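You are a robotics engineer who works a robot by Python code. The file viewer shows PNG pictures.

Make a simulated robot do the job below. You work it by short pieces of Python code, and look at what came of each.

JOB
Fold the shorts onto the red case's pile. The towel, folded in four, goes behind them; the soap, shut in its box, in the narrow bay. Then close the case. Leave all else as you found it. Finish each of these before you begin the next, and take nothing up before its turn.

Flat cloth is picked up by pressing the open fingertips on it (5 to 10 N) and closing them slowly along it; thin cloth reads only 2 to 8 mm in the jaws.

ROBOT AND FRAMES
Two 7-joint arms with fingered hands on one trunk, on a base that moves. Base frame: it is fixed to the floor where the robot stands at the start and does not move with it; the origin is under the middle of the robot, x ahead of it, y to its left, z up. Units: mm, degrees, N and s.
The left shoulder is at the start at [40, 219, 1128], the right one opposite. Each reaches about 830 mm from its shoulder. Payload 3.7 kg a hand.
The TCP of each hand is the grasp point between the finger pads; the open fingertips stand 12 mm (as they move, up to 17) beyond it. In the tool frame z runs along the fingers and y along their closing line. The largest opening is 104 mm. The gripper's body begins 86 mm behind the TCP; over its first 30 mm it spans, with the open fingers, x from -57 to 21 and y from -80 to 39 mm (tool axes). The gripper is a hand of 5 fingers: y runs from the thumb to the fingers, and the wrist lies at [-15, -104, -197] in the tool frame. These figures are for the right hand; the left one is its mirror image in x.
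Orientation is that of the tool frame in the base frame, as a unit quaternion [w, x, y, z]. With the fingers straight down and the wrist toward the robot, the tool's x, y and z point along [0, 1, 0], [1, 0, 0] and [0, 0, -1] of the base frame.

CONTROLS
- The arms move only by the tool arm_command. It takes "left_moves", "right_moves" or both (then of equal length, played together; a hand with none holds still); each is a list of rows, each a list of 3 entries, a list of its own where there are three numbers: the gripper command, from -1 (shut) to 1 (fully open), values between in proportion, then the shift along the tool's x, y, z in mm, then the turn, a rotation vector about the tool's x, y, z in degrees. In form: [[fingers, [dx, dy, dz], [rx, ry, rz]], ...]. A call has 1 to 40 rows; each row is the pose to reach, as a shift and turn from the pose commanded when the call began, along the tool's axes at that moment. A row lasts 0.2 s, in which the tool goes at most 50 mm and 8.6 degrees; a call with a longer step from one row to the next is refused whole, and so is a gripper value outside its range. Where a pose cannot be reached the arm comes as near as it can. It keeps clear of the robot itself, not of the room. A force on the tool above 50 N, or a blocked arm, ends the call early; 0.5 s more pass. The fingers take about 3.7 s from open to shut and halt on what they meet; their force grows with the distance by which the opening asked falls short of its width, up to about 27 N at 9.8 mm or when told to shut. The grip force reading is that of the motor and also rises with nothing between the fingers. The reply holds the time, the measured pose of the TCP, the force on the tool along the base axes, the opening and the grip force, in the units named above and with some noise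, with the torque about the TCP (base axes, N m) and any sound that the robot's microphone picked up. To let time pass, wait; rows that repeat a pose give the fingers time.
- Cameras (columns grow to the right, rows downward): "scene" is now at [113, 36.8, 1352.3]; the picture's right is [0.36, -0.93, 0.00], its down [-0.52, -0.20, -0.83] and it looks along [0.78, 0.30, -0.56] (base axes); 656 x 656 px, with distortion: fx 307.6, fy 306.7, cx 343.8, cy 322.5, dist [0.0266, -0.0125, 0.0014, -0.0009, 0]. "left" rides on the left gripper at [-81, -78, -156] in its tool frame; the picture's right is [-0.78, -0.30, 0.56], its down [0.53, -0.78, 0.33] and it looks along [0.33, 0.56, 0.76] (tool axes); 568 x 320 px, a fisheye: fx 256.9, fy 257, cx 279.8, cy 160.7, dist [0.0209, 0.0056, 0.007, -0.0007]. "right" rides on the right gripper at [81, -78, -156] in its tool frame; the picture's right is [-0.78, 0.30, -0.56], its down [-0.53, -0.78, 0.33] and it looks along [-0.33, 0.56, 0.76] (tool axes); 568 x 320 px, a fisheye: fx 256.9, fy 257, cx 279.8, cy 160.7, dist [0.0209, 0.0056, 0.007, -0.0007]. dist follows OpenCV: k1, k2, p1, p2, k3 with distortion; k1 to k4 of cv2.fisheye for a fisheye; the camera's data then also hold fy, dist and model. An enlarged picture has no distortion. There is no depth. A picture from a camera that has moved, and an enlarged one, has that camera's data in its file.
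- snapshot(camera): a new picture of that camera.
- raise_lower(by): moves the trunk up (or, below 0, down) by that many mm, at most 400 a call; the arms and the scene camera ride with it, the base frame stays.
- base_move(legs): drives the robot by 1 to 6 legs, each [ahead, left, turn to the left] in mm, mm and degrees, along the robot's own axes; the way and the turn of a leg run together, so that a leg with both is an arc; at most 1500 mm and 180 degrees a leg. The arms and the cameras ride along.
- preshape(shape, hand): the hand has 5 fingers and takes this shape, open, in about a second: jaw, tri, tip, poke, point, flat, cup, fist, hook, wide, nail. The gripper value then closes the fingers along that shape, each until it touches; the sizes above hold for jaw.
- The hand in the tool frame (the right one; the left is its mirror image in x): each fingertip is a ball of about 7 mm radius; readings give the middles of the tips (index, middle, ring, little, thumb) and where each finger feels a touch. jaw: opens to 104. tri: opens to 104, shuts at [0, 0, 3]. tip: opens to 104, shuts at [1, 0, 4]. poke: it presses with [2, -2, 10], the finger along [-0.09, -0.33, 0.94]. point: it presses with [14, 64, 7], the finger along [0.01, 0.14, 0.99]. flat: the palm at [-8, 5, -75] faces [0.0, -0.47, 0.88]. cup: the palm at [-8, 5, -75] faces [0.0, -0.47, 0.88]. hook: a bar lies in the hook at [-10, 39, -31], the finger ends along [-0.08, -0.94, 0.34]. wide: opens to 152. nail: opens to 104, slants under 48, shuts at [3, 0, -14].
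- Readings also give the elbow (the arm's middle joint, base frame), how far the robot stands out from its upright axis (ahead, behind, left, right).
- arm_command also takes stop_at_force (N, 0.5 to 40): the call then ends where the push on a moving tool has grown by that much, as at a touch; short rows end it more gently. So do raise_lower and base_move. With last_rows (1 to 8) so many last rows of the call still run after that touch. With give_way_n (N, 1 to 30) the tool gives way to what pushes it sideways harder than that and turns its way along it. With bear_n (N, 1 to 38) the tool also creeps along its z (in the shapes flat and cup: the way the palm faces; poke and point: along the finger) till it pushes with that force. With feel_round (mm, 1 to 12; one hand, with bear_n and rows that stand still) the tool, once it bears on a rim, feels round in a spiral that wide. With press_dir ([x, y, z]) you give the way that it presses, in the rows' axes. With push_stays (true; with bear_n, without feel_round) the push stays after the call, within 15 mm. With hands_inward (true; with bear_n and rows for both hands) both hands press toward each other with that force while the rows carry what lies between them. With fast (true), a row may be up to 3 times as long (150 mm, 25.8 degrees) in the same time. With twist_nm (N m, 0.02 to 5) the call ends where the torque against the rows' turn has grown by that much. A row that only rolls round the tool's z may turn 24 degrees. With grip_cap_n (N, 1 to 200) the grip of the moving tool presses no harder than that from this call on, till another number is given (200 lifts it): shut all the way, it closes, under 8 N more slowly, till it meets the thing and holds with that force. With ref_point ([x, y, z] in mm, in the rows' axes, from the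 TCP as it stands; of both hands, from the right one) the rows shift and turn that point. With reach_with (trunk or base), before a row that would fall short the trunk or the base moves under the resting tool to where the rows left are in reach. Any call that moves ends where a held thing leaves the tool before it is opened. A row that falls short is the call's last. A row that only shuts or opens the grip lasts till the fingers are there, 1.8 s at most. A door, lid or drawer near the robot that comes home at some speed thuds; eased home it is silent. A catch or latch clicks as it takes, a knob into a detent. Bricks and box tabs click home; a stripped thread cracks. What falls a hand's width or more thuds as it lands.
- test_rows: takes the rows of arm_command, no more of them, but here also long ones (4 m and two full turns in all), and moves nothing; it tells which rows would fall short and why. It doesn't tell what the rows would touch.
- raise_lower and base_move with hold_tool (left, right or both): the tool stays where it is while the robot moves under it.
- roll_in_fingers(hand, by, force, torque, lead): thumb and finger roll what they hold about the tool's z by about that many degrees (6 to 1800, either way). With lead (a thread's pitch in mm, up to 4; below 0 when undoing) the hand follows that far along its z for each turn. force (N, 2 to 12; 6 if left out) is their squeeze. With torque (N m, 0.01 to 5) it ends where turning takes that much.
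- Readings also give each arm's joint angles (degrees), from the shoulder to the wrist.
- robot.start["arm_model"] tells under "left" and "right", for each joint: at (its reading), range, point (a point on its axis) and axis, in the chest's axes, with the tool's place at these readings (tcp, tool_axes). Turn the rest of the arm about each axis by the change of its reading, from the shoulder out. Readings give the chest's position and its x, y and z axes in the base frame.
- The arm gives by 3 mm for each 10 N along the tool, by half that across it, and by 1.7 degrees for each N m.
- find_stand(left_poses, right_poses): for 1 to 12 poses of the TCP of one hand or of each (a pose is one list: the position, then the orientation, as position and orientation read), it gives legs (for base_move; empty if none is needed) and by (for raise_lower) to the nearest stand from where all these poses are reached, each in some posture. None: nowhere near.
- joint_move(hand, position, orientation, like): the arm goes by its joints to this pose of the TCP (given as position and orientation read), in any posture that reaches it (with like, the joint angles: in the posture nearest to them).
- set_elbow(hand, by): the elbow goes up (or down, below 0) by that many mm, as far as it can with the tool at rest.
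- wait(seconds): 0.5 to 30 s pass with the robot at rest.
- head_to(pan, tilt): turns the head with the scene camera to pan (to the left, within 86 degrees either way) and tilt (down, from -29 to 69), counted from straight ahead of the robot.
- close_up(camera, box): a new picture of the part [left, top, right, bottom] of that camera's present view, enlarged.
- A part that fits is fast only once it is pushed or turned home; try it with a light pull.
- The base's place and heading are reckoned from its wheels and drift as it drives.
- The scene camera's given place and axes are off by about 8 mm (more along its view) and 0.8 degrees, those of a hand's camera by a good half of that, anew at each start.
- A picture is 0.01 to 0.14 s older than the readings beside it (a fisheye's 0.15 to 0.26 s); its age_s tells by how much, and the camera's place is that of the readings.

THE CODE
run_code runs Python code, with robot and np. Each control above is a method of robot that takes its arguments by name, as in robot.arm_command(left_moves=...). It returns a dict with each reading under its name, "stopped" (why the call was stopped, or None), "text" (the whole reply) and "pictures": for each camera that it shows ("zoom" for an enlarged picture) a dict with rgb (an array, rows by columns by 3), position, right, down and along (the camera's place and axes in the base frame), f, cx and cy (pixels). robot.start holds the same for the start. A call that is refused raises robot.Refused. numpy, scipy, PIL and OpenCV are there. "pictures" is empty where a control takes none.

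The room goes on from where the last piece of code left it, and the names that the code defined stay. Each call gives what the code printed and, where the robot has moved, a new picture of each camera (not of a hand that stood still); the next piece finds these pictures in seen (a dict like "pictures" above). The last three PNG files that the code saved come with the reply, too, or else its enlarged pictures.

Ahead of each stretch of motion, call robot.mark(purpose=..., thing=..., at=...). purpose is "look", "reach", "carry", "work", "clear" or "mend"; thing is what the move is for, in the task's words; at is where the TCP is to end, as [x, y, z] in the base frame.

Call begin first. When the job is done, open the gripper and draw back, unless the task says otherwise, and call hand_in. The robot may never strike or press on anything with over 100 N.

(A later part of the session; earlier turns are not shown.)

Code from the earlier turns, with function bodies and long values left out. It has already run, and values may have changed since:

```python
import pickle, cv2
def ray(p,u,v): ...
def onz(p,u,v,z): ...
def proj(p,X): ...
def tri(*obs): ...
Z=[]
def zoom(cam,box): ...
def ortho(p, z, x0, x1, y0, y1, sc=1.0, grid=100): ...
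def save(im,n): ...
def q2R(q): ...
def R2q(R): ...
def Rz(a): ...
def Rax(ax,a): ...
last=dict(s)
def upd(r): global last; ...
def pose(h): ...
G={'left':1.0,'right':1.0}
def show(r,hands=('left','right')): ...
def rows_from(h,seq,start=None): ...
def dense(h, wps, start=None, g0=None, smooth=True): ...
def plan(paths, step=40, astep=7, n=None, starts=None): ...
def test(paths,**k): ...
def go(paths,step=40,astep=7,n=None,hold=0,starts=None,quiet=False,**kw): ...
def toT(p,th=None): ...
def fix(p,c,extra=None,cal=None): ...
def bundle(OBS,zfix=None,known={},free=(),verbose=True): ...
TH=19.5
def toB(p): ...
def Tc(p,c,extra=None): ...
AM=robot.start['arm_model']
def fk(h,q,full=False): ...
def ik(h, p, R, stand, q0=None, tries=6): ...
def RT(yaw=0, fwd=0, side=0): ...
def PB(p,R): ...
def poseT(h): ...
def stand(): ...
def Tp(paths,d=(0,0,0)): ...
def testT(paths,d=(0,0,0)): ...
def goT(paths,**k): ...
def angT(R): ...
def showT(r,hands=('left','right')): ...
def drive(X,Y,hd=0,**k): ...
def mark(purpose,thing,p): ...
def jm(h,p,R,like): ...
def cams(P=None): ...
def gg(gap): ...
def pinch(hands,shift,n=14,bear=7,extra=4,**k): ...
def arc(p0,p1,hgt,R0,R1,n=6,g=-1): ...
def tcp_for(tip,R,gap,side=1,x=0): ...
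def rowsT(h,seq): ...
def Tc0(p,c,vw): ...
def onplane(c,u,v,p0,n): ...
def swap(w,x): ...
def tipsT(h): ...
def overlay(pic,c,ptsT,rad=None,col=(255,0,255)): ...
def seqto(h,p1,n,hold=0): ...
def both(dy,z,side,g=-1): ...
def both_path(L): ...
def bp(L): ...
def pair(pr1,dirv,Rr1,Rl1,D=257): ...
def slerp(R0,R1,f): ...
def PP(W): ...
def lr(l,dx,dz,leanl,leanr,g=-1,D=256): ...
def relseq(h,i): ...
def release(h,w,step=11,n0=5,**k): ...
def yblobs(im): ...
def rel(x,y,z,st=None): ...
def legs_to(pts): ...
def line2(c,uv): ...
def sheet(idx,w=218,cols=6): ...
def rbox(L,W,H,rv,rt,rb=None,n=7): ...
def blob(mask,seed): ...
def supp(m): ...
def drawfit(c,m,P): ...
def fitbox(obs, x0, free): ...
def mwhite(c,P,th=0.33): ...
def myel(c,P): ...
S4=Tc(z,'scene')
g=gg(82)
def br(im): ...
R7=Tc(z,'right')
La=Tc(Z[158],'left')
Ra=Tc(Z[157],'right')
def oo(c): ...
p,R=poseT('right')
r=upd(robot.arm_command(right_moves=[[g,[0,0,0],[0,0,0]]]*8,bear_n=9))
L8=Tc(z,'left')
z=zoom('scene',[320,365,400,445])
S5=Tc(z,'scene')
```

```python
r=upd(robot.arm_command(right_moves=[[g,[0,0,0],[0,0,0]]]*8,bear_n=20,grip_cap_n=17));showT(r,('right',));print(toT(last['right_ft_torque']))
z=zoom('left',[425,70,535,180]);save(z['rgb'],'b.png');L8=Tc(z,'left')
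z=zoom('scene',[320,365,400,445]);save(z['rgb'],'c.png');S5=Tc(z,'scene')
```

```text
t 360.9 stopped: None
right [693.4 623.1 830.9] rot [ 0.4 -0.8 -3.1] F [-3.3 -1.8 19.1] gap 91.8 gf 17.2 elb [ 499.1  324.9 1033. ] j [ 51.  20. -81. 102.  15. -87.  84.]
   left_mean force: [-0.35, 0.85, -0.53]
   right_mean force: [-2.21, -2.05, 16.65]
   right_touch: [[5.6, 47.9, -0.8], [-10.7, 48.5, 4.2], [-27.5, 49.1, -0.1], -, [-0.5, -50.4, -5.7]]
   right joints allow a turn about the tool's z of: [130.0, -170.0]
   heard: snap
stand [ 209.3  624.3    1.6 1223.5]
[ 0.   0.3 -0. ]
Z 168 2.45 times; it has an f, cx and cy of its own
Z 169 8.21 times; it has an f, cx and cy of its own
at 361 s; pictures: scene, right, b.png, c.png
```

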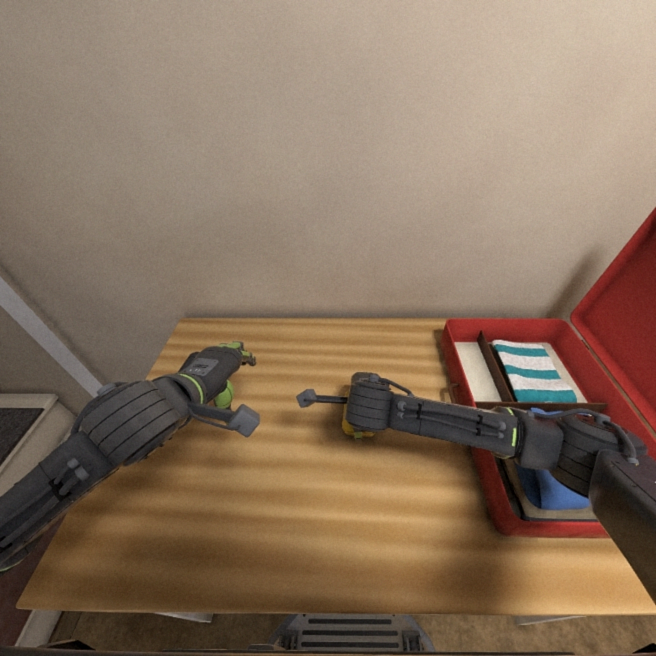

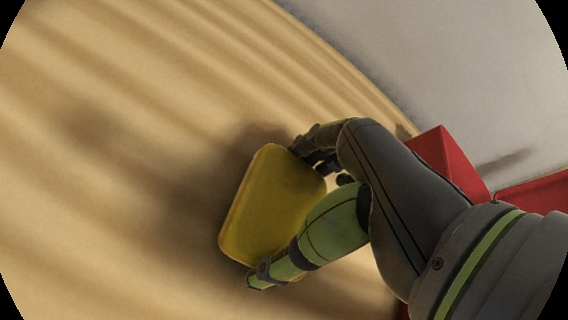

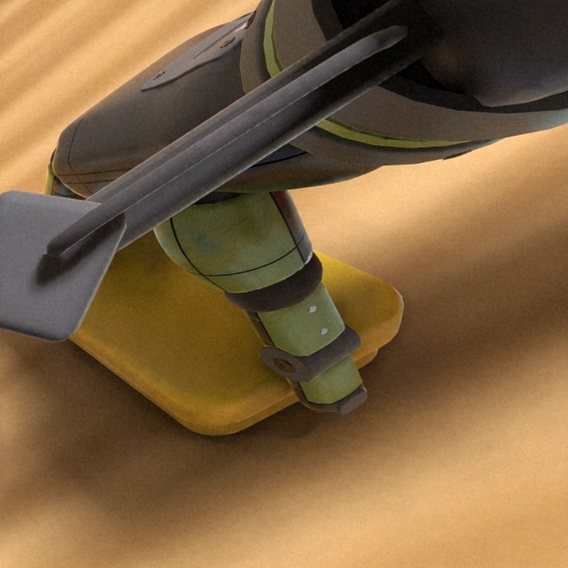

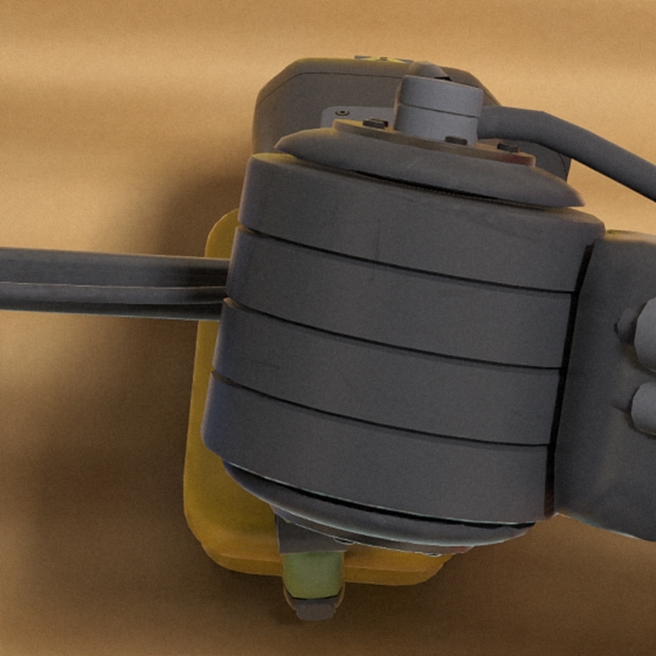

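```python
p,R=poseT('right')
mark('carry','soap box',p+[0,0,60])
r=goT({'right':[(p+[0,0,12],R,g),(p+[0,0,60],R,g)]},step=10,hold=2,grip_cap_n=13)
z=zoom('left',[400,40,540,180]);save(z['rgb'],'b.png')
z=zoom('scene',[430,300,560,430]);save(z['rgb'],'c.png');S6=Tc(z,'scene')
save(np.hstack([ortho(S6,zz,680,980,230,430,2.5,20) for zz in (808,846,890)]),'a.png')
```

```text
t 362.8 stopped: None
right [692.6 622.2 881.2] rot [ 0.2 -0.9 -3. ] F [-0.5 -0.2 -1. ] gap 92.2 gf 12.8 elb [ 509.2  323.6 1048. ] j [ 54.  20. -78. 109.  19. -95.  82.]
   left_mean force: [-0.17, 0.82, -0.55]
   right_mean force: [-0.42, -0.4, -0.99]
   right_touch: [[6.3, 49.0, -0.2], [-10.6, 48.7, 4.3], [-27.5, 49.4, 0.0], -, [0.1, -49.9, -2.3]]
   right joints allow a turn about the tool's z of: [110.0, -220.0]
stand [ 209.3  624.3    1.6 1223.3]
Z 170 1.90 times; it has an f, cx and cy of its own
Z 171 5.06 times; it has an f, cx and cy of its own
at 363 s; pictures: scene, right, b.png, c.png, a.png
```

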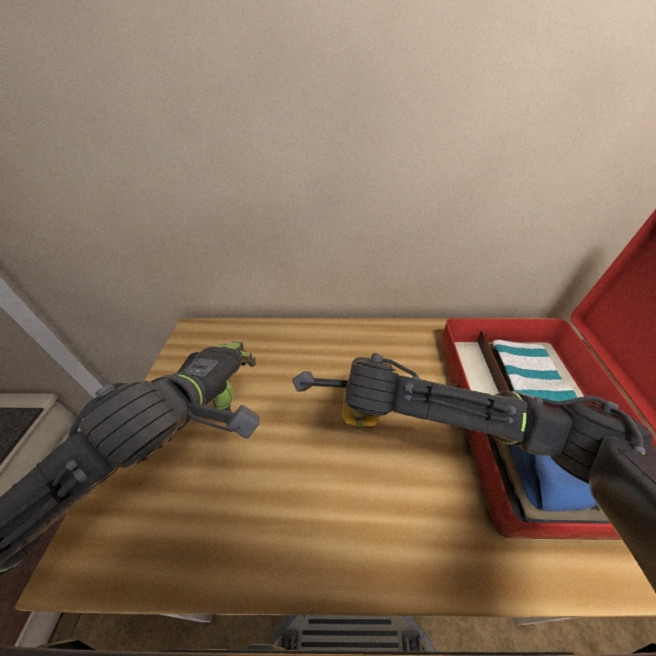

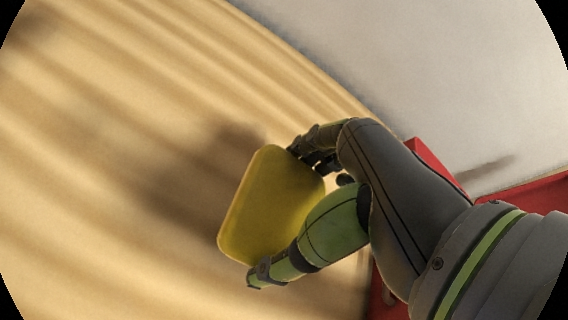

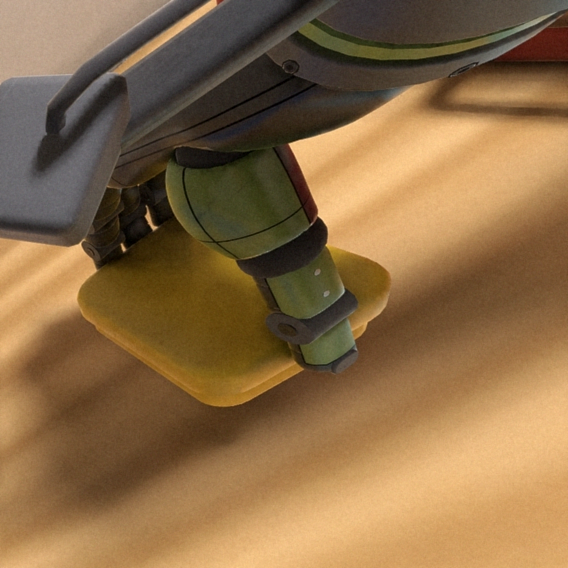

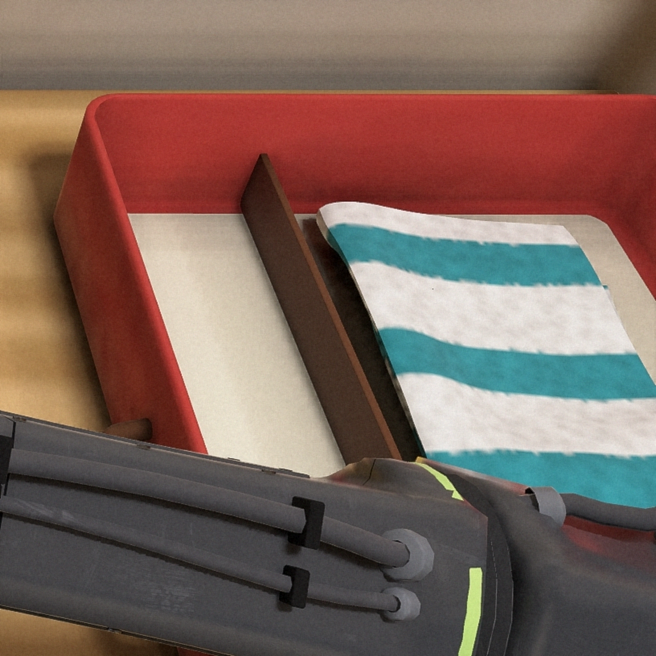

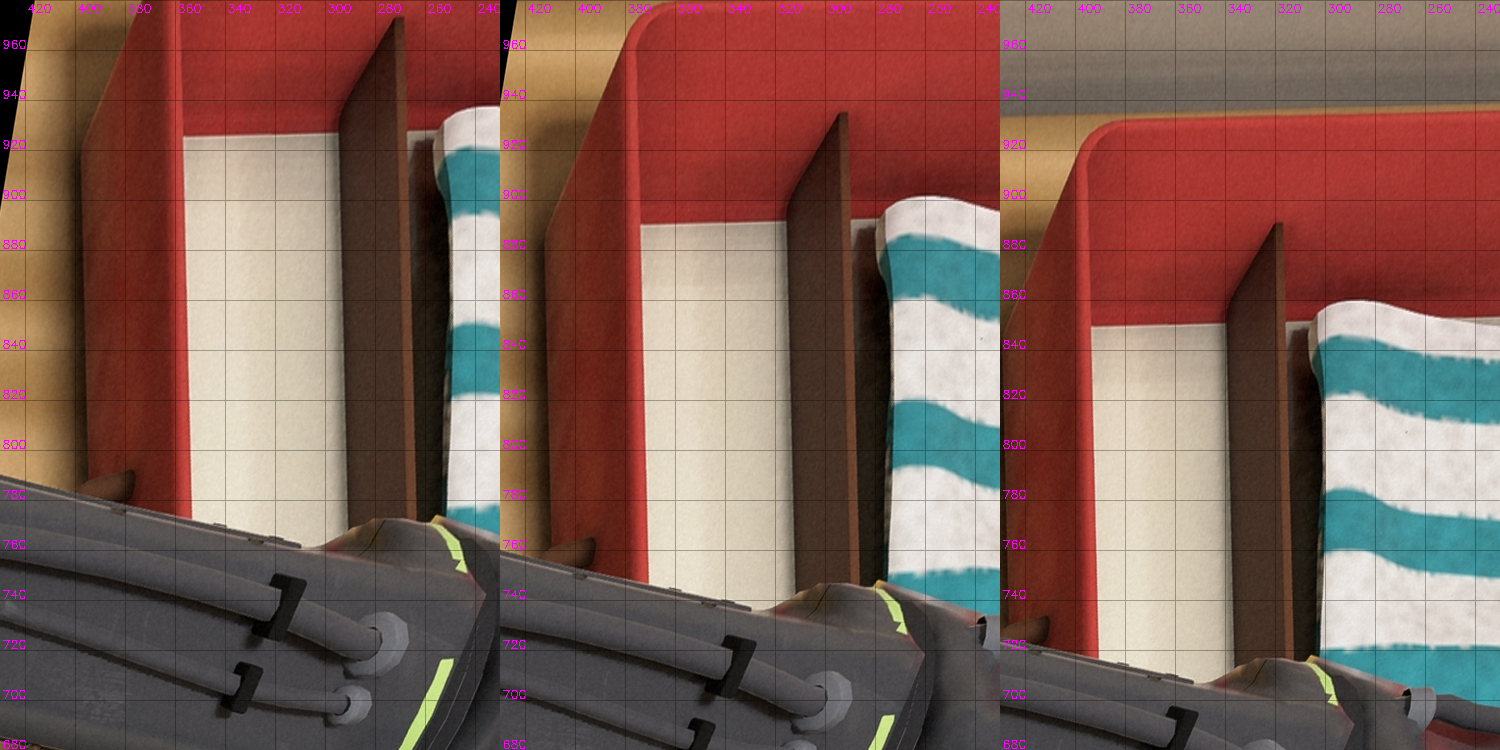

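```python
p,R=poseT('right');Rbay=Rz(1.6)@RT(0,0.8)
path={'right':[(np.array([715,570,945.]),R,g),(np.array([790,430,962.]),Rbay,g),(np.array([822,358,945.]),Rbay,g),(np.array([826,347,900.]),Rbay,g)]}
t=testT(path)
st=stand();q=last['right_joint angles']
sq=plan(Tp(path),35,7,None,None)
for pp,RR,gg_ in sq['right'][::2]+[sq['right'][-1]]:
    e,q,el=ik('right',toT(pp),Rz(-TH)@RR,st,q,tries=1);print(toT(pp).round(0),e,q,el)
z=zoom('scene',[500,150,656,540]);save(z['rgb'],'a.png')
```

```text
every row is in reach
[697. 610. 903.] 0.0 [ 64.  22. -84. 104.  29. -88.  85.] [ 530.  312. 1095.]
[712. 576. 942.] 0.0 [ 74.  28. -88. 107.  38. -85.  85.] [ 536.  281. 1146.]
[737. 529. 954.] 0.0 [ 77.  36. -88. 106.  42. -78.  79.] [ 521.  243. 1166.]
[770. 469. 961.] 0.0 [ 78.  43. -87. 102.  46. -70.  67.] [ 500.  210. 1174.]
[800. 409. 961.] 0.0 [ 78.  48. -85.  94.  51. -62.  55.] [ 482.  188. 1177.]
[822. 359. 946.] 0.0 [ 76.  50. -84.  86.  55. -55.  45.] [ 472.  179. 1172.]
[826. 347. 900.] 0.0 [ 71.  49. -84.  81.  53. -49.  44.] [ 471.  184. 1152.]
[826. 347. 900.] 0.0 [ 70.  49. -83.  81.  53. -50.  44.] [ 470.  184. 1150.]
Z 172 1.70 times; it has an f, cx and cy of its own
at 363 s; pictures: scene, a.png
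```

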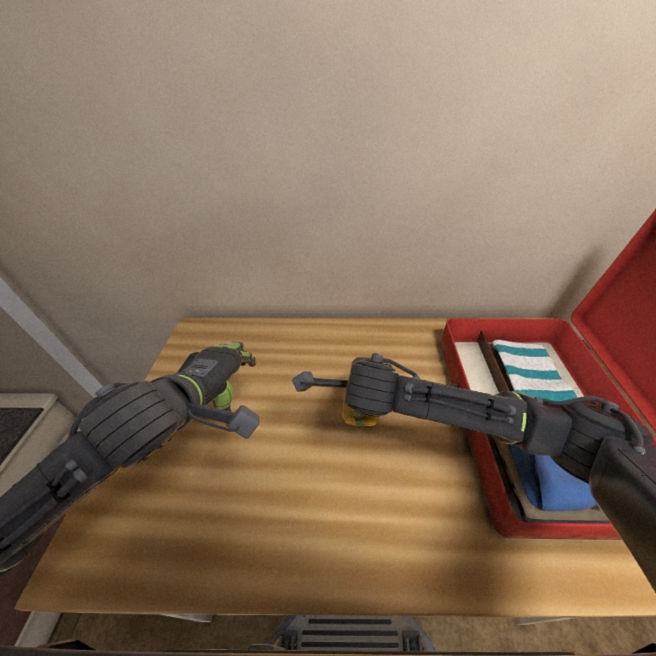

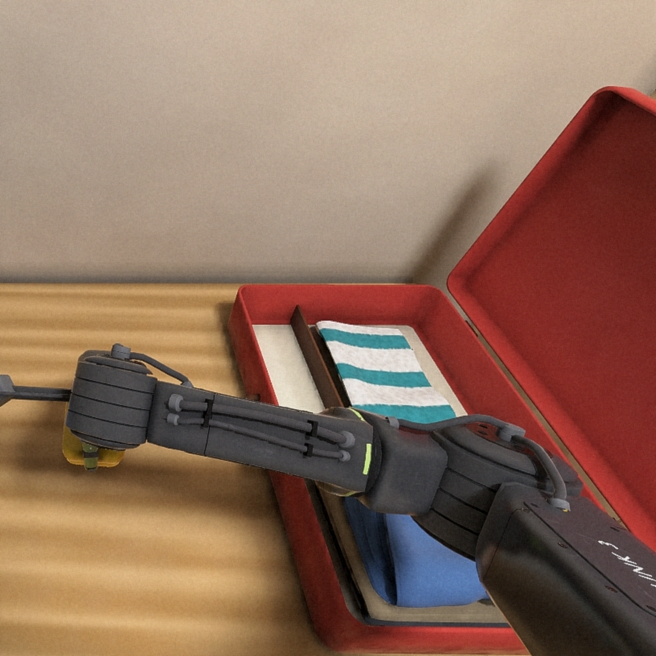

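```python
mark('carry','soap box',[826,347,838])
r=goT(path,step=33,hold=1)
z=zoom('right',[130,40,410,320]);save(z['rgb'],'a.png');R8=Tc(z,'right')
save(np.hstack([br(ortho(R8,zz,700,960,260,430,3,20)) for zz in (808,846,890)]),'b.png')
z=zoom('scene',[430,290,560,420]);save(z['rgb'],'c.png')
```

```text
t 366.4 stopped: None
right [825.3 346.5 900.3] rot [ 0.2 -0.9  1.6] F [-0.6 -0.3 -1.1] gap 94.7 gf 13.2 elb [ 441.6  171.4 1116.1] j [ 57.  52. -64.  91.  46. -58.  42.]
   right_touch: [[6.3, 48.9, -1.0], [-10.6, 48.2, 4.0], [-28.3, 49.0, 1.1], -, [0.1, -50.7, -2.5]]
   right joints allow a turn about the tool's z of: [110.0, -80.0]
stand [ 209.3  624.3    1.6 1222.8]
Z 173 1.59 times; it has an f, cx and cy of its own
Z 174 5.05 times; it has an f, cx and cy of its own
at 366 s; pictures: scene, right, a.png, b.png, c.png
```

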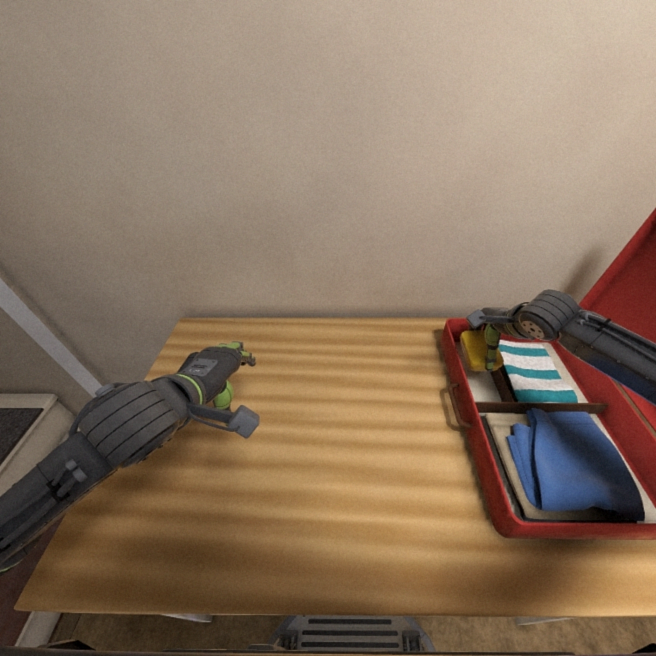

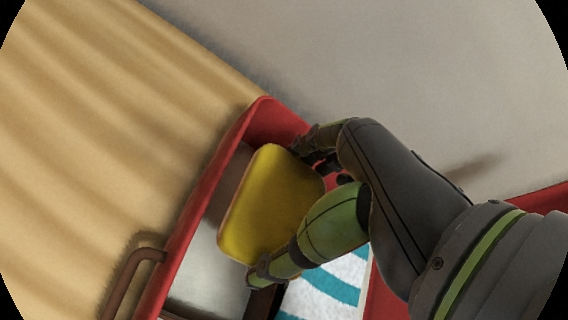

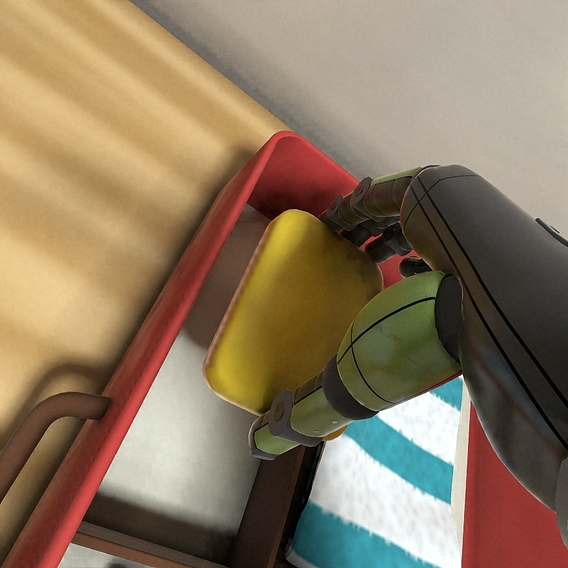

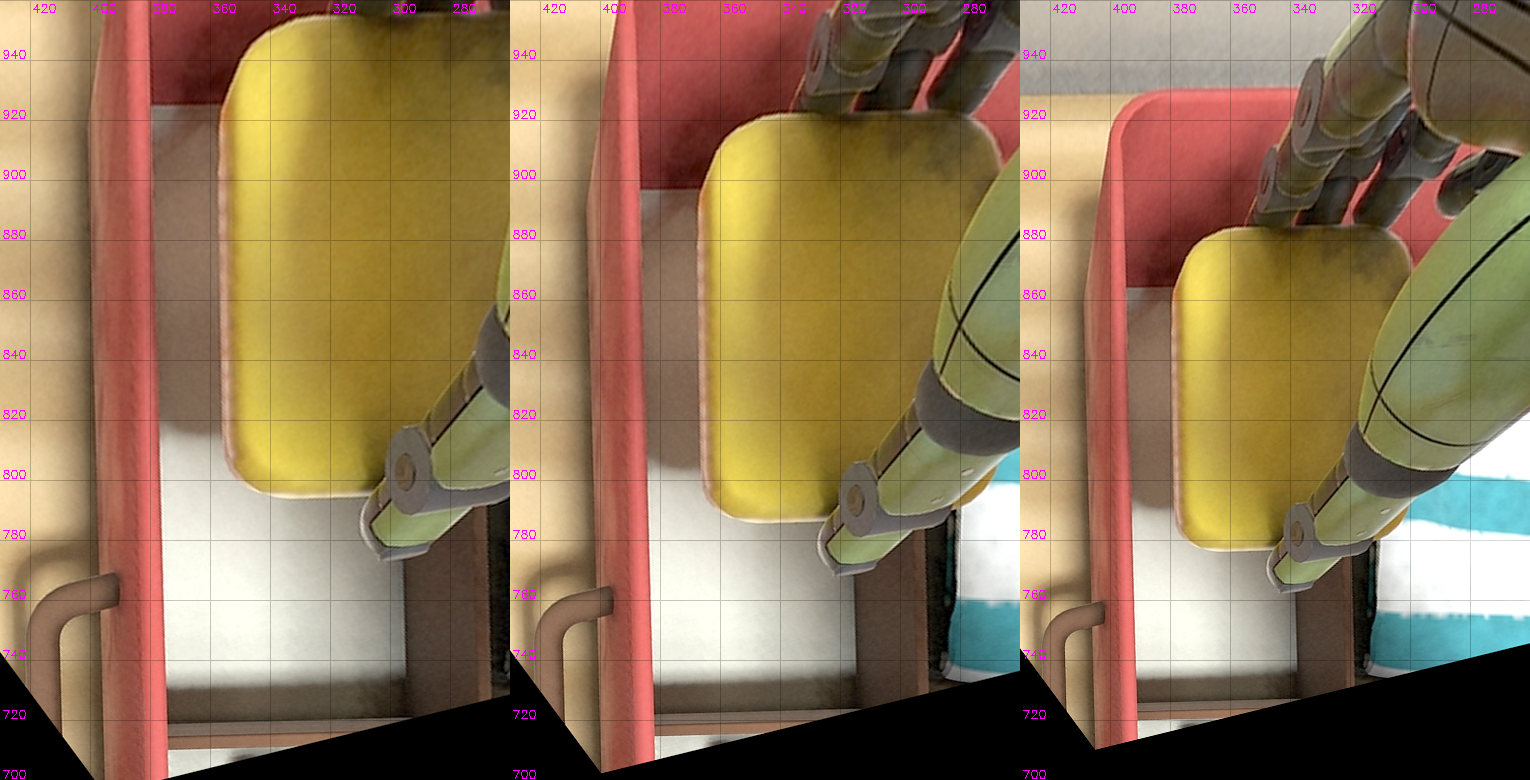

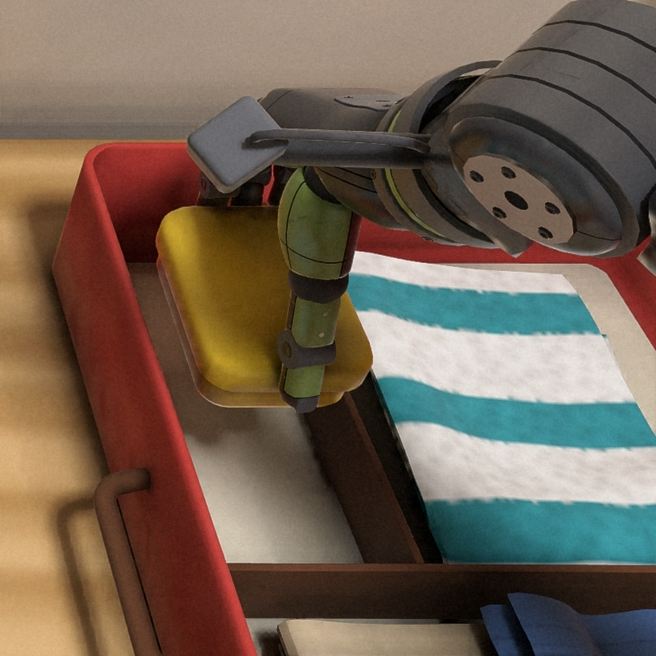

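```python
p,R=poseT('right')
r=goT({'right':[(np.array([824,350,880.]),R,g),(np.array([824,350,852.]),R,g)]},step=17)
if r['stopped'] is None:
    r=goT({'right':[(np.array([824,350,828.]),R,g)]},step=3.5,stop_at_force=3)
z=zoom('scene',[430,290,560,420]);save(z['rgb'],'c.png')
```

```text
t 367.6 stopped: None
right [823.6 350.7 852.2] rot [ 0.2 -1.1  1.6] F [-0.4 -0.4 -0.8] gap 93.8 gf 13.2 elb [ 440.6  181.3 1094.9] j [ 52.  50. -65.  87.  41. -52.  44.]
   right_touch: [[5.5, 49.6, -1.1], [-10.8, 49.0, 3.7], [-26.5, 50.3, 0.5], -, [-0.2, -51.5, -2.2]]
   right joints allow a turn about the tool's z of: [110.0, -80.0]
stand [ 209.3  624.3    1.6 1222.8]
t 369.4 stopped: stopped in row 6 (right hand): the force on the tool changed by as much as was asked; the commanded pose now lies on the row's line, as far along as the tool got
right [824.  350.2 839.4] rot [ 0.3 -0.4  1.6] F [-0.6 -0.3  0.1] gap 93.9 gf 12.8 elb [ 442.2  184.8 1090.1] j [ 52.  49. -65.  85.  41. -52.  43.]
   right_touch: [[6.0, 49.1, -0.6], [-11.1, 49.0, 3.3], [-27.5, 48.7, 0.9], -, [-0.4, -51.0, -1.8]]
   right joints allow a turn about the tool's z of: [100.0, -70.0]
   stopped in row 6 (right hand): the force on the tool changed by as much as was asked; the commanded pose now lies on the row's line, as far along as the tool got
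stand [ 209.3  624.3    1.6 1222.8]
Z 175 5.05 times; it has an f, cx and cy of its own
at 369 s; pictures: scene, right, c.png
```

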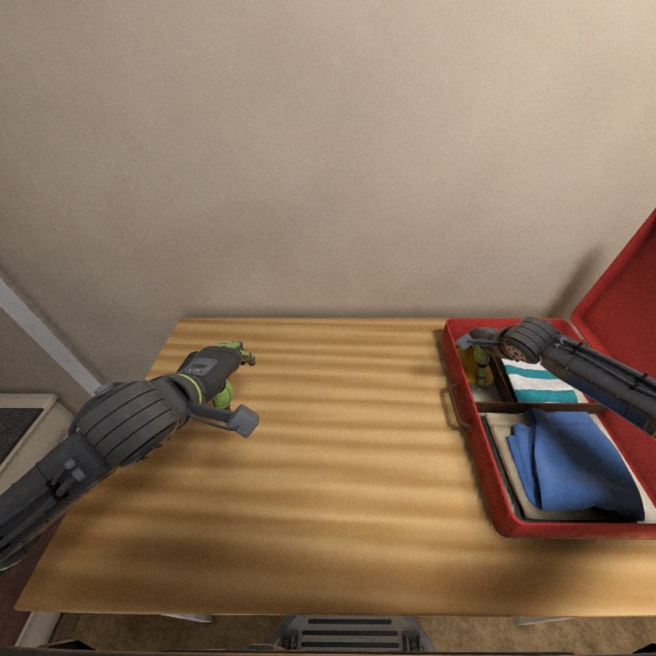

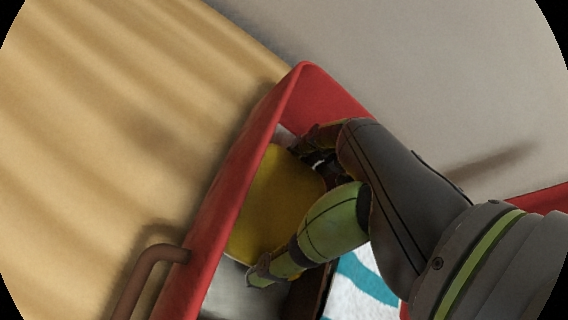

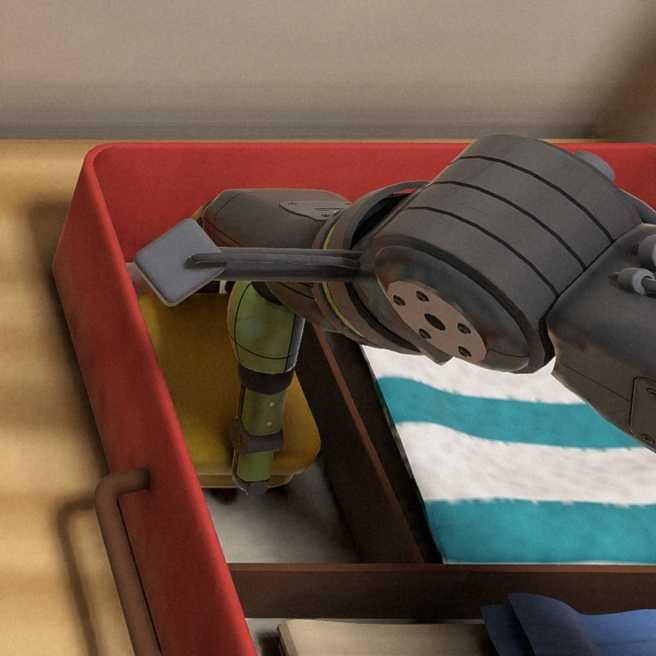

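```python
p,R=poseT('right')
mark('clear','soap box',[770,400,1030])
sq=[(p,R,1)]*3
sq2=plan(Tp({'right':[(p+[0,0,30],R,1),(p+[-2,0,95],R,1),(np.array([775,400,1030.]),RT(0,20),1)]}),28,7,None,None)['right']
r=upd(robot.arm_command(right_moves=rowsT('right',sq)+rows_from('right',sq2)));G['right']=1;showT(r,('right',))
mark('look','case lid',poseT('right')[0])
r=upd(robot.head_to(pan=-42,tilt=33))
```

```text
t 374.1 stopped: None
right [ 774.   400.3 1030. ] rot [ -0.  -20.3  -0.1] F [ 0.  -0.9  0.4] gap 96.9 gf 0.1 elb [ 415.8  146.6 1133.1] j [ 57.  60. -58. 124.  27. -71.  64.]
   right joints allow a turn about the tool's z of: [60.0, -220.0]
stand [ 209.3  624.3    1.6 1222. ]
at 376 s; pictures: scene, right
```

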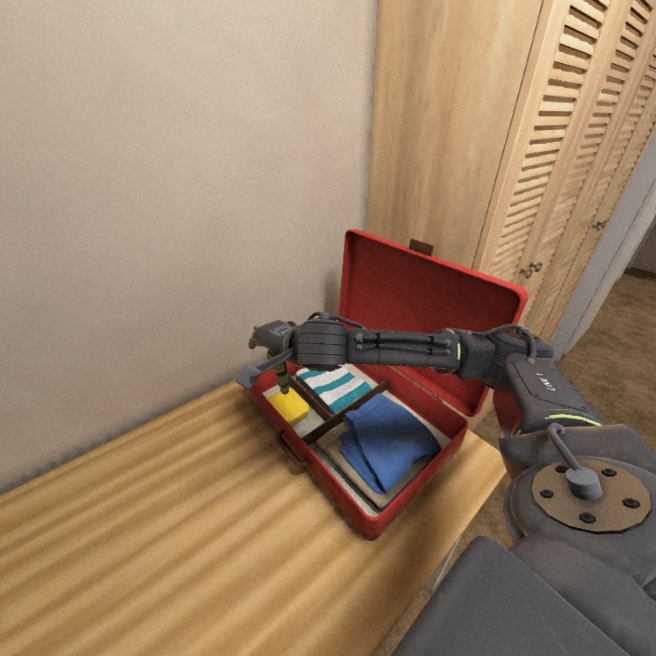

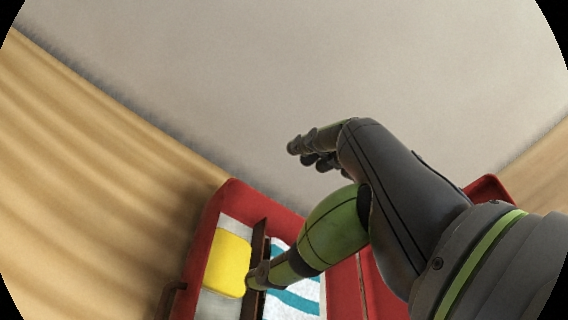

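```python
z=zoom('scene',[240,340,480,550]);save(z['rgb'],'a.png');Sc=Tc(z,'scene')
z=zoom('scene',[390,215,450,275]);St=Tc(z,'scene')
z2=zoom('scene',[320,210,550,440]);save(z2['rgb'],'b.png');Sl=Tc(z2,'scene')
save(np.hstack([z['rgb'],cv2.resize(Z[6]['rgb'],(656,656)),cv2.resize(Z[2]['rgb'],(656,656))]),'c.png')
r=robot.snapshot(camera='left');Ls=Tc(r['pictures']['left'],'left')
print(proj(Ls,np.array([[705,50,1230.],[480,390,890],[920,390,890]])))
```

```text
Z 176 2.74 times; it has an f, cx and cy of its own
Z 177 10.93 times; it has an f, cx and cy of its own
Z 178 2.86 times; it has an f, cx and cy of its own
[[ 597.8 -300.1]
 [ 744.    70.2]
 [ 455.4  -25.9]]
at 379 s; pictures: a.png, b.png, c.png
```

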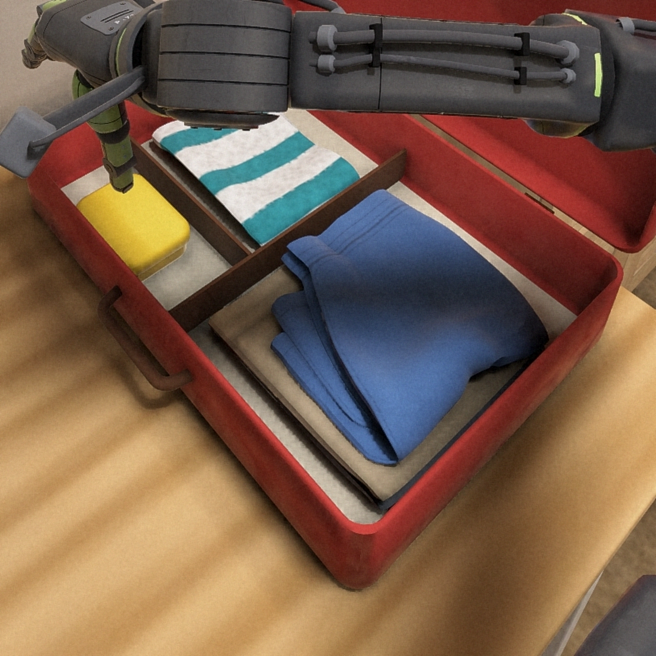

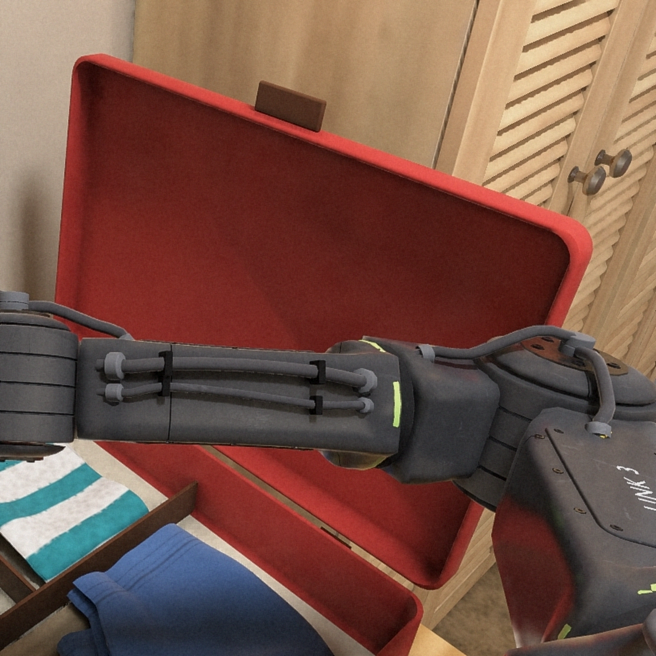

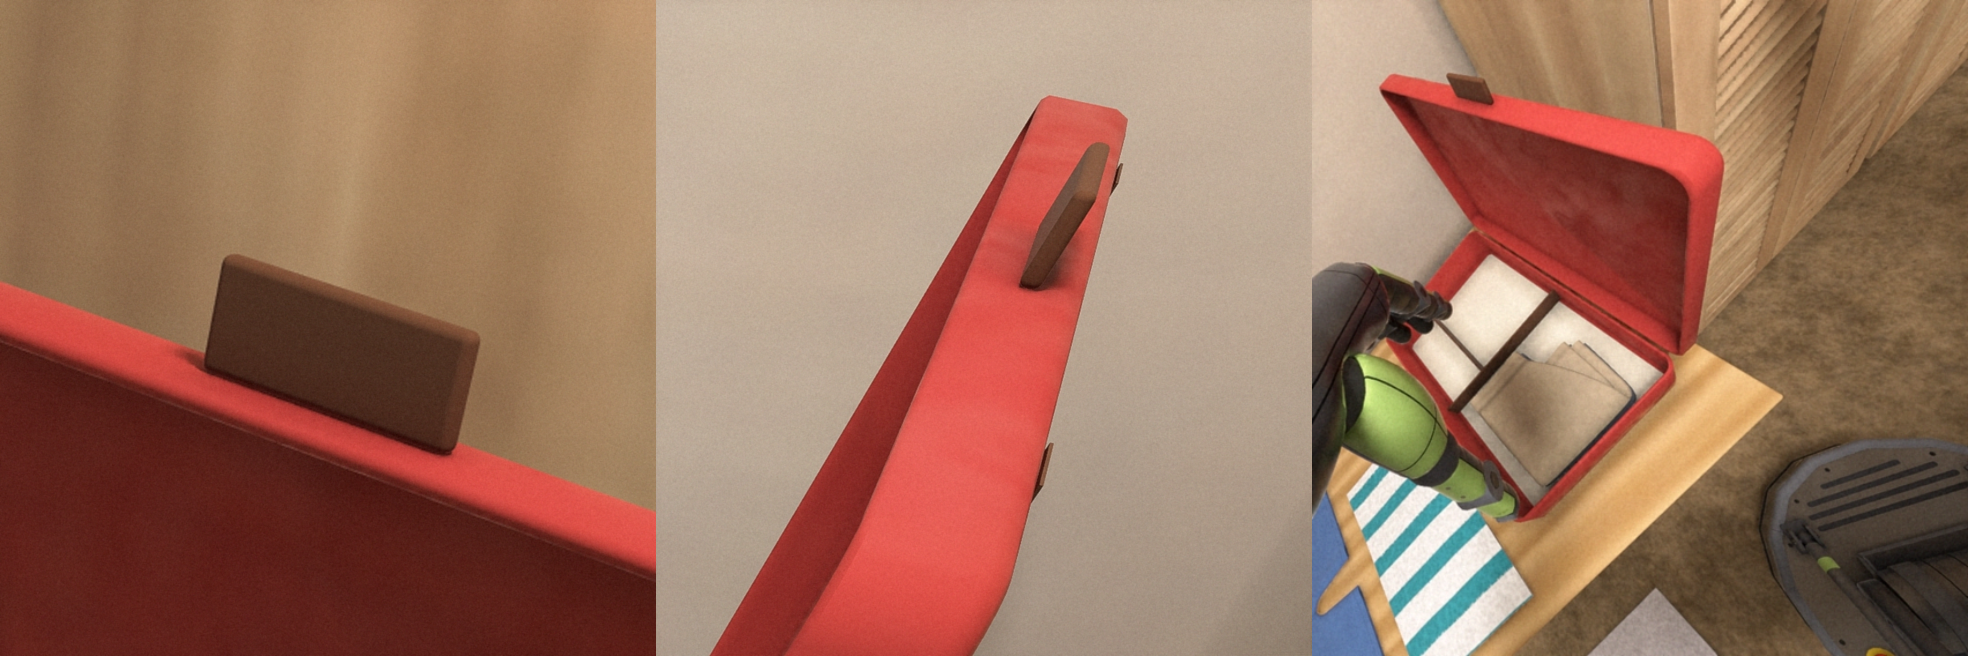

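```python
save(ortho(Sc,890,440,960,30,460,2,20),'a.png')
U=Rz(1.6)@np.array([1.,0,0]);V=Rz(1.6)@np.array([0,1.,0])
def onu(c,u,v,P0):
    d=ray(c,u,v)[0];o=np.array(c['position']);return o+d*((np.array(P0)-o)@U)/(d@U)
Pn=[486,200,0];Pf=[935,200,0];Pm=np.array([710.5,200,0])
print('far side',[onu(Sl,*uv,Pf).round(0) for uv in [(71,75),(63,180),(55,300)]])
print('near side',[onu(Sl,*uv,Pn).round(0) for uv in [(581,262),(553,330),(478,510),(447,572)]])
for w in (25,30,35):
    print(w,'tab far',[onu(St,*uv,Pm+U*w).round(0) for uv in [(223,257),(204,366)]],'near',[onu(St,*uv,Pm-U*w).round(0) for uv in [(464,337),(443,453),(480,333),(456,448)]])
print(Sl['position'])
```

```text
far side [array([ 939.,   64., 1176.]), array([ 939.,   73., 1074.]), array([938.,  82., 939.])]
near side [array([ 491.,   31., 1172.]), array([ 491.,   33., 1122.]), array([490.,  43., 963.]), array([490.,  60., 908.])]
25 tab far [array([ 740.,   47., 1221.]), array([ 740.,   48., 1199.])] near [array([ 690.,   35., 1216.]), array([ 690.,   35., 1193.]), array([ 690.,   30., 1216.]), array([ 690.,   31., 1193.])]
30 tab far [array([ 745.,   40., 1218.]), array([ 745.,   42., 1196.])] near [array([ 685.,   43., 1220.]), array([ 685.,   43., 1197.]), array([ 685.,   38., 1219.]), array([ 685.,   39., 1197.])]
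35 tab far [array([ 750.,   33., 1215.]), array([ 750.,   35., 1193.])] near [array([ 680.,   51., 1223.]), array([ 680.,   51., 1201.]), array([ 680.,   46., 1223.]), array([ 680.,   47., 1201.])]
[ 338.   573.9 1444.1]
at 379 s; pictures: a.png
```

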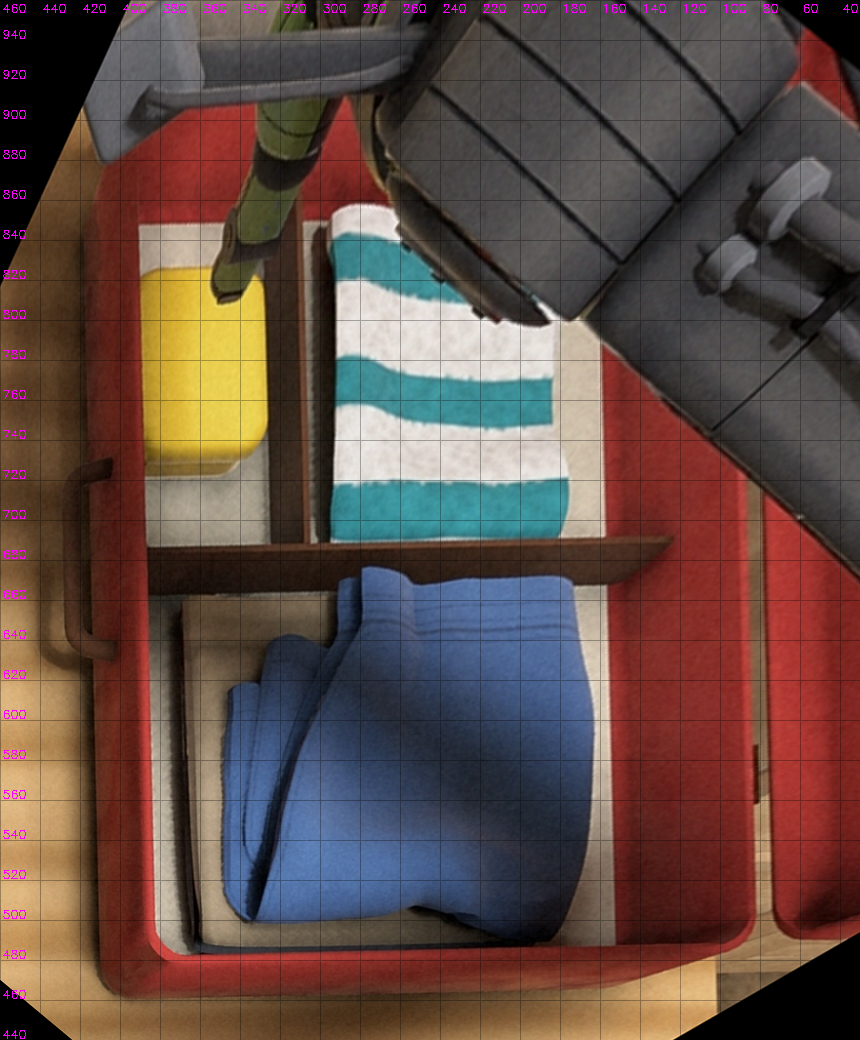

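```python
Zv=np.array([0,0,1.]);H0=np.array([710,87,890.])
def er(th): t=np.radians(th);return V*np.cos(t)+Zv*np.sin(t)
def en(th): t=np.radians(th);return -V*np.sin(t)+Zv*np.cos(t)
def lidpt(th,u,r,n): return H0+U*u+er(th)*r+en(th)*n
def tabpose(th,sg,lam,tilt=0,u=-10,r=320,n=20):
    l=np.radians(lam);y=sg*en(th+tilt);z=-er(th+tilt)*np.cos(l)+U*np.sin(l)
    return lidpt(th,u,r,n),np.stack([np.cross(y,z),y,z],1)
def dbox(P,lo,hi): return np.linalg.norm(np.maximum(0,np.maximum(lo-P,P-hi)),axis=-1)
def obst(P,th):
    Q=P-H0
    d1=dbox(np.stack([Q@U,Q@er(th),Q@en(th)],-1),np.array([-226,0,0]),np.array([226,307,46]))
    d2=dbox(np.stack([Q@U,Q@V,Q[...,2]],-1),np.array([-226,0,-90]),np.array([226,307,0]))
    d3=dbox(P,np.array([375,30,700]),np.array([1030,1140,802]))
    d4=dbox(P,np.array([640,-2000,0]),np.array([1100,-60,2200]))
    return np.minimum(np.minimum(d1,d2),np.minimum(d3,d4))
def armpts(h,q,st):
    P,Rt,pp=fk(h,q,True);C=Rz(st[2]);o=np.array([st[0],st[1],st[3]])
    return [C@np.array(x)+o for x in pp],C@P+o,C@Rt
def clear(h,q,st,th):
    pp,P,R=armpts(h,q,st);s=np.linspace(0,1,9)[:,None];m=1 if h=='right' else -1
    W=P+R@np.array([-15*m,-104,-197]);E=pp[3];Sh=pp[1];Cm=P+R@np.array([81*m,-78,-156])
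    return min((obst(Sh+(E-Sh)*s,th)-68).min(),(obst(E+(W-E)*s,th)-55).min(),(obst(W+(Cm-W)*s,th)-28).min())
print([np.round(x) for x in armpts('right',last['right_joint angles'],stand())[0]])
print(clear('right',last['right_joint angles'],stand(),95))
print(onz(Sl,[0],[0],0))
Sw=cams()['scene'];print('wardrobe',[onplane(Sw,u,v,np.array([665,0,0.]),U).round(0) for u,v in [(476,270),(540,10)]],[onplane(Sw,u,v,np.array([1032,200,0.]),U).round(0) for u,v in [(367,230),(377,10)]])
```

```text
[array([ 252.,  473., 1222.]), array([ 254.,  405., 1222.]), array([ 296.,  324., 1196.]), array([ 414.,  144., 1135.]), array([ 478.,  215., 1149.]), array([ 576.,  383., 1188.]), array([ 623.,  383., 1159.])]
42.44867223690078
[ 4903.9 -2717.3     0. ]
wardrobe [array([ 669., -142., 1118.]), array([ 668., -112., 1581.])] [array([1041., -118., 1131.]), array([1041., -111., 1631.])]
at 379 s; pictures: none, as the robot has not moved
```

```python
def obst(P,th):
    Q=P-H0
    d1=dbox(np.stack([Q@U,Q@er(th),Q@en(th)],-1),np.array([-226,0,0]),np.array([226,307,46]))
    d2=dbox(np.stack([Q@U,Q@V,Q[...,2]],-1),np.array([-226,0,-90]),np.array([226,307,0]))
    d3=dbox(P,np.array([375,30,700]),np.array([1030,1140,802]))
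    d4=dbox(P,np.array([640,-2000,0]),np.array([1100,-105,2200]))
    return np.minimum(np.minimum(d1,d2),np.minimum(d3,d4))
def marg(h,q):
    lo,hi=np.array(AM[h]['range']).T;return np.minimum(q-lo,hi-q).min()
import time
def trace(h,st,posef,q0,ths=(95,80,65,50,35,20,10,0),verbose=False):
    q=q0;out=[]
    for th in ths:
        p,R=posef(th);e,q2,el=ik(h,p,R,st,q,tries=1);jump=np.abs(q2-q).max();q=q2
        out.append((th,e,clear(h,q,st,th),marg(h,q),q,el))
        if verbose: print('   ',th,e,'clr',round(out[-1][2]),'marg',out[-1][3],q,el)
    return out
st=stand();t0=time.time()
seeds=[last['right_joint angles'],[60,60,-60,80,120,-60,-60],[60,60,-60,80,-60,60,100],[40,40,0,80,100,-60,-100],[40,40,0,80,-100,60,-100],[80,80,-90,70,60,-80,-100],[60,40,-20,70,0,-70,120]]
for sg,lam,tilt in [(-1,30,0),(-1,45,0),(-1,60,0),(-1,75,0),(1,0,20),(1,20,20)]:
    for q0 in seeds:
        o=trace('right',st,lambda th:tabpose(th,sg,lam,tilt),np.array(q0,float))
        if max(x[1] for x in o)<3: print(sg,lam,tilt,'err',max(x[1] for x in o),'clr',[round(x[2]) for x in o],'marg',min(x[3] for x in o),o[0][4],o[-1][4])
print(time.time()-t0)
```

```text
-1 45 0 err 0.1 clr [12, 53, 57, 58, 55, 55, 54, 56] marg 10.0 [  93.   69.  -47.   33.  113. -105. -126.] [  83.   22. -124.  107.   37. -100.  -36.]
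-1 45 0 err 0.0 clr [13, 59, 59, 56, 59, 58, 54, 56] marg 13.0 [ 100.   71.  -65.   33.  123. -102. -128.] [  83.   22. -124.  107.   37. -100.  -36.]
-1 45 0 err 0.0 clr [11, 55, 54, 57, 57, 55, 54, 55] marg 14.0 [104.  71. -73.  33. -53. 101.  52.] [  84.   22. -125.  107. -141.   99.  145.]
-1 45 0 err 0.0 clr [12, 53, 57, 57, 56, 55, 54, 56] marg 10.0 [  92.   69.  -46.   33.  112. -105. -126.] [  83.   22. -124.  107.   37. -100.  -36.]
-1 45 0 err 0.0 clr [12, 56, 56, 57, 60, 58, 54, 56] marg 13.0 [ 101.   71.  -67.   33.  124. -102. -128.] [  83.   22. -124.  107.   37. -100.  -36.]
-1 60 0 err 0.0 clr [10, 23, 29, 29, 30, 26, 26, 27] marg 11.0 [  54.   72.   -2.   50.  113.  -96. -128.] [  65.   37. -105.  116.   12. -100.  -61.]
-1 60 0 err 0.0 clr [27, 29, 24, 32, 30, 29, 30, 30] marg 11.0 [  61.   79.  -25.   50.  129.  -90. -132.] [  69.   36. -109.  116.   14.  -99.  -58.]
-1 60 0 err 0.0 clr [28, 26, 29, 30, 30, 30, 28, 28] marg 9.0 [ 73.  82. -46.  50. -43.  87.  45.] [  85.   28. -129.  116. -155.   93.  139.]
-1 60 0 err 0.0 clr [14, 30, 32, 28, 28, 25, 30, 25] marg 11.0 [  54.   74.   -7.   50.  117.  -95. -129.] [  68.   36. -109.  116.   13.  -99.  -58.]
-1 60 0 err 0.0 clr [23, 30, 32, 25, 28, 29, 28, 29] marg 9.0 [ 57.  77. -16.  50. -57.  92.  49.] [  85.   28. -129.  116. -155.   93.  138.]
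-1 60 0 err 0.0 clr [28, 31, 28, 27, 29, 29, 26, 30] marg 11.0 [  67.   81.  -37.   50.  134.  -88. -134.] [  70.   36. -110.  116.   14.  -99.  -57.]
-1 75 0 err 1.2 clr [24, 22, 22, 19, 21, 21, 27, 24] marg 0.0 [ 60.  91. -52.  59. -15.  72.  24.] [  96.   26. -147.  122. -164.   81.  144.]
-1 75 0 err 0.1 clr [25, 20, 24, 23, 26, 25, 24, 23] marg 0.0 [  83.   91.  -74.   59.  164.  -72. -156.] [ 58.  47. -99. 122.   1. -86. -75.]
-1 75 0 err 1.2 clr [25, 21, 25, 24, 22, 22, 25, 24] marg 0.0 [ 66.  91. -58.  59. -16.  72.  24.] [  96.   26. -147.  122. -164.   81.  144.]
-1 75 0 err 0.0 clr [-14, 1, 14, 23, 27, 20, 18, 17] marg 7.0 [  31.   66.   25.   59.  114.  -90. -136.] [  19.   40.  -53.  122.  -12.  -83. -106.]
-1 75 0 err 1.2 clr [7, 13, 26, 24, 25, 25, 28, 24] marg 0.0 [ 21.  75.  18.  59. -49.  82.  39.] [  96.   26. -147.  122. -164.   81.  144.]
-1 75 0 err 0.1 clr [25, 20, 23, 25, 23, 24, 21, 19] marg 1.0 [ 104.   91.  -94.   59.  163.  -72. -155.] [  58.   47. -100.  122.    1.  -86.  -74.]
12.343399047851562
at 379 s; pictures: none, as the robot has not moved
```

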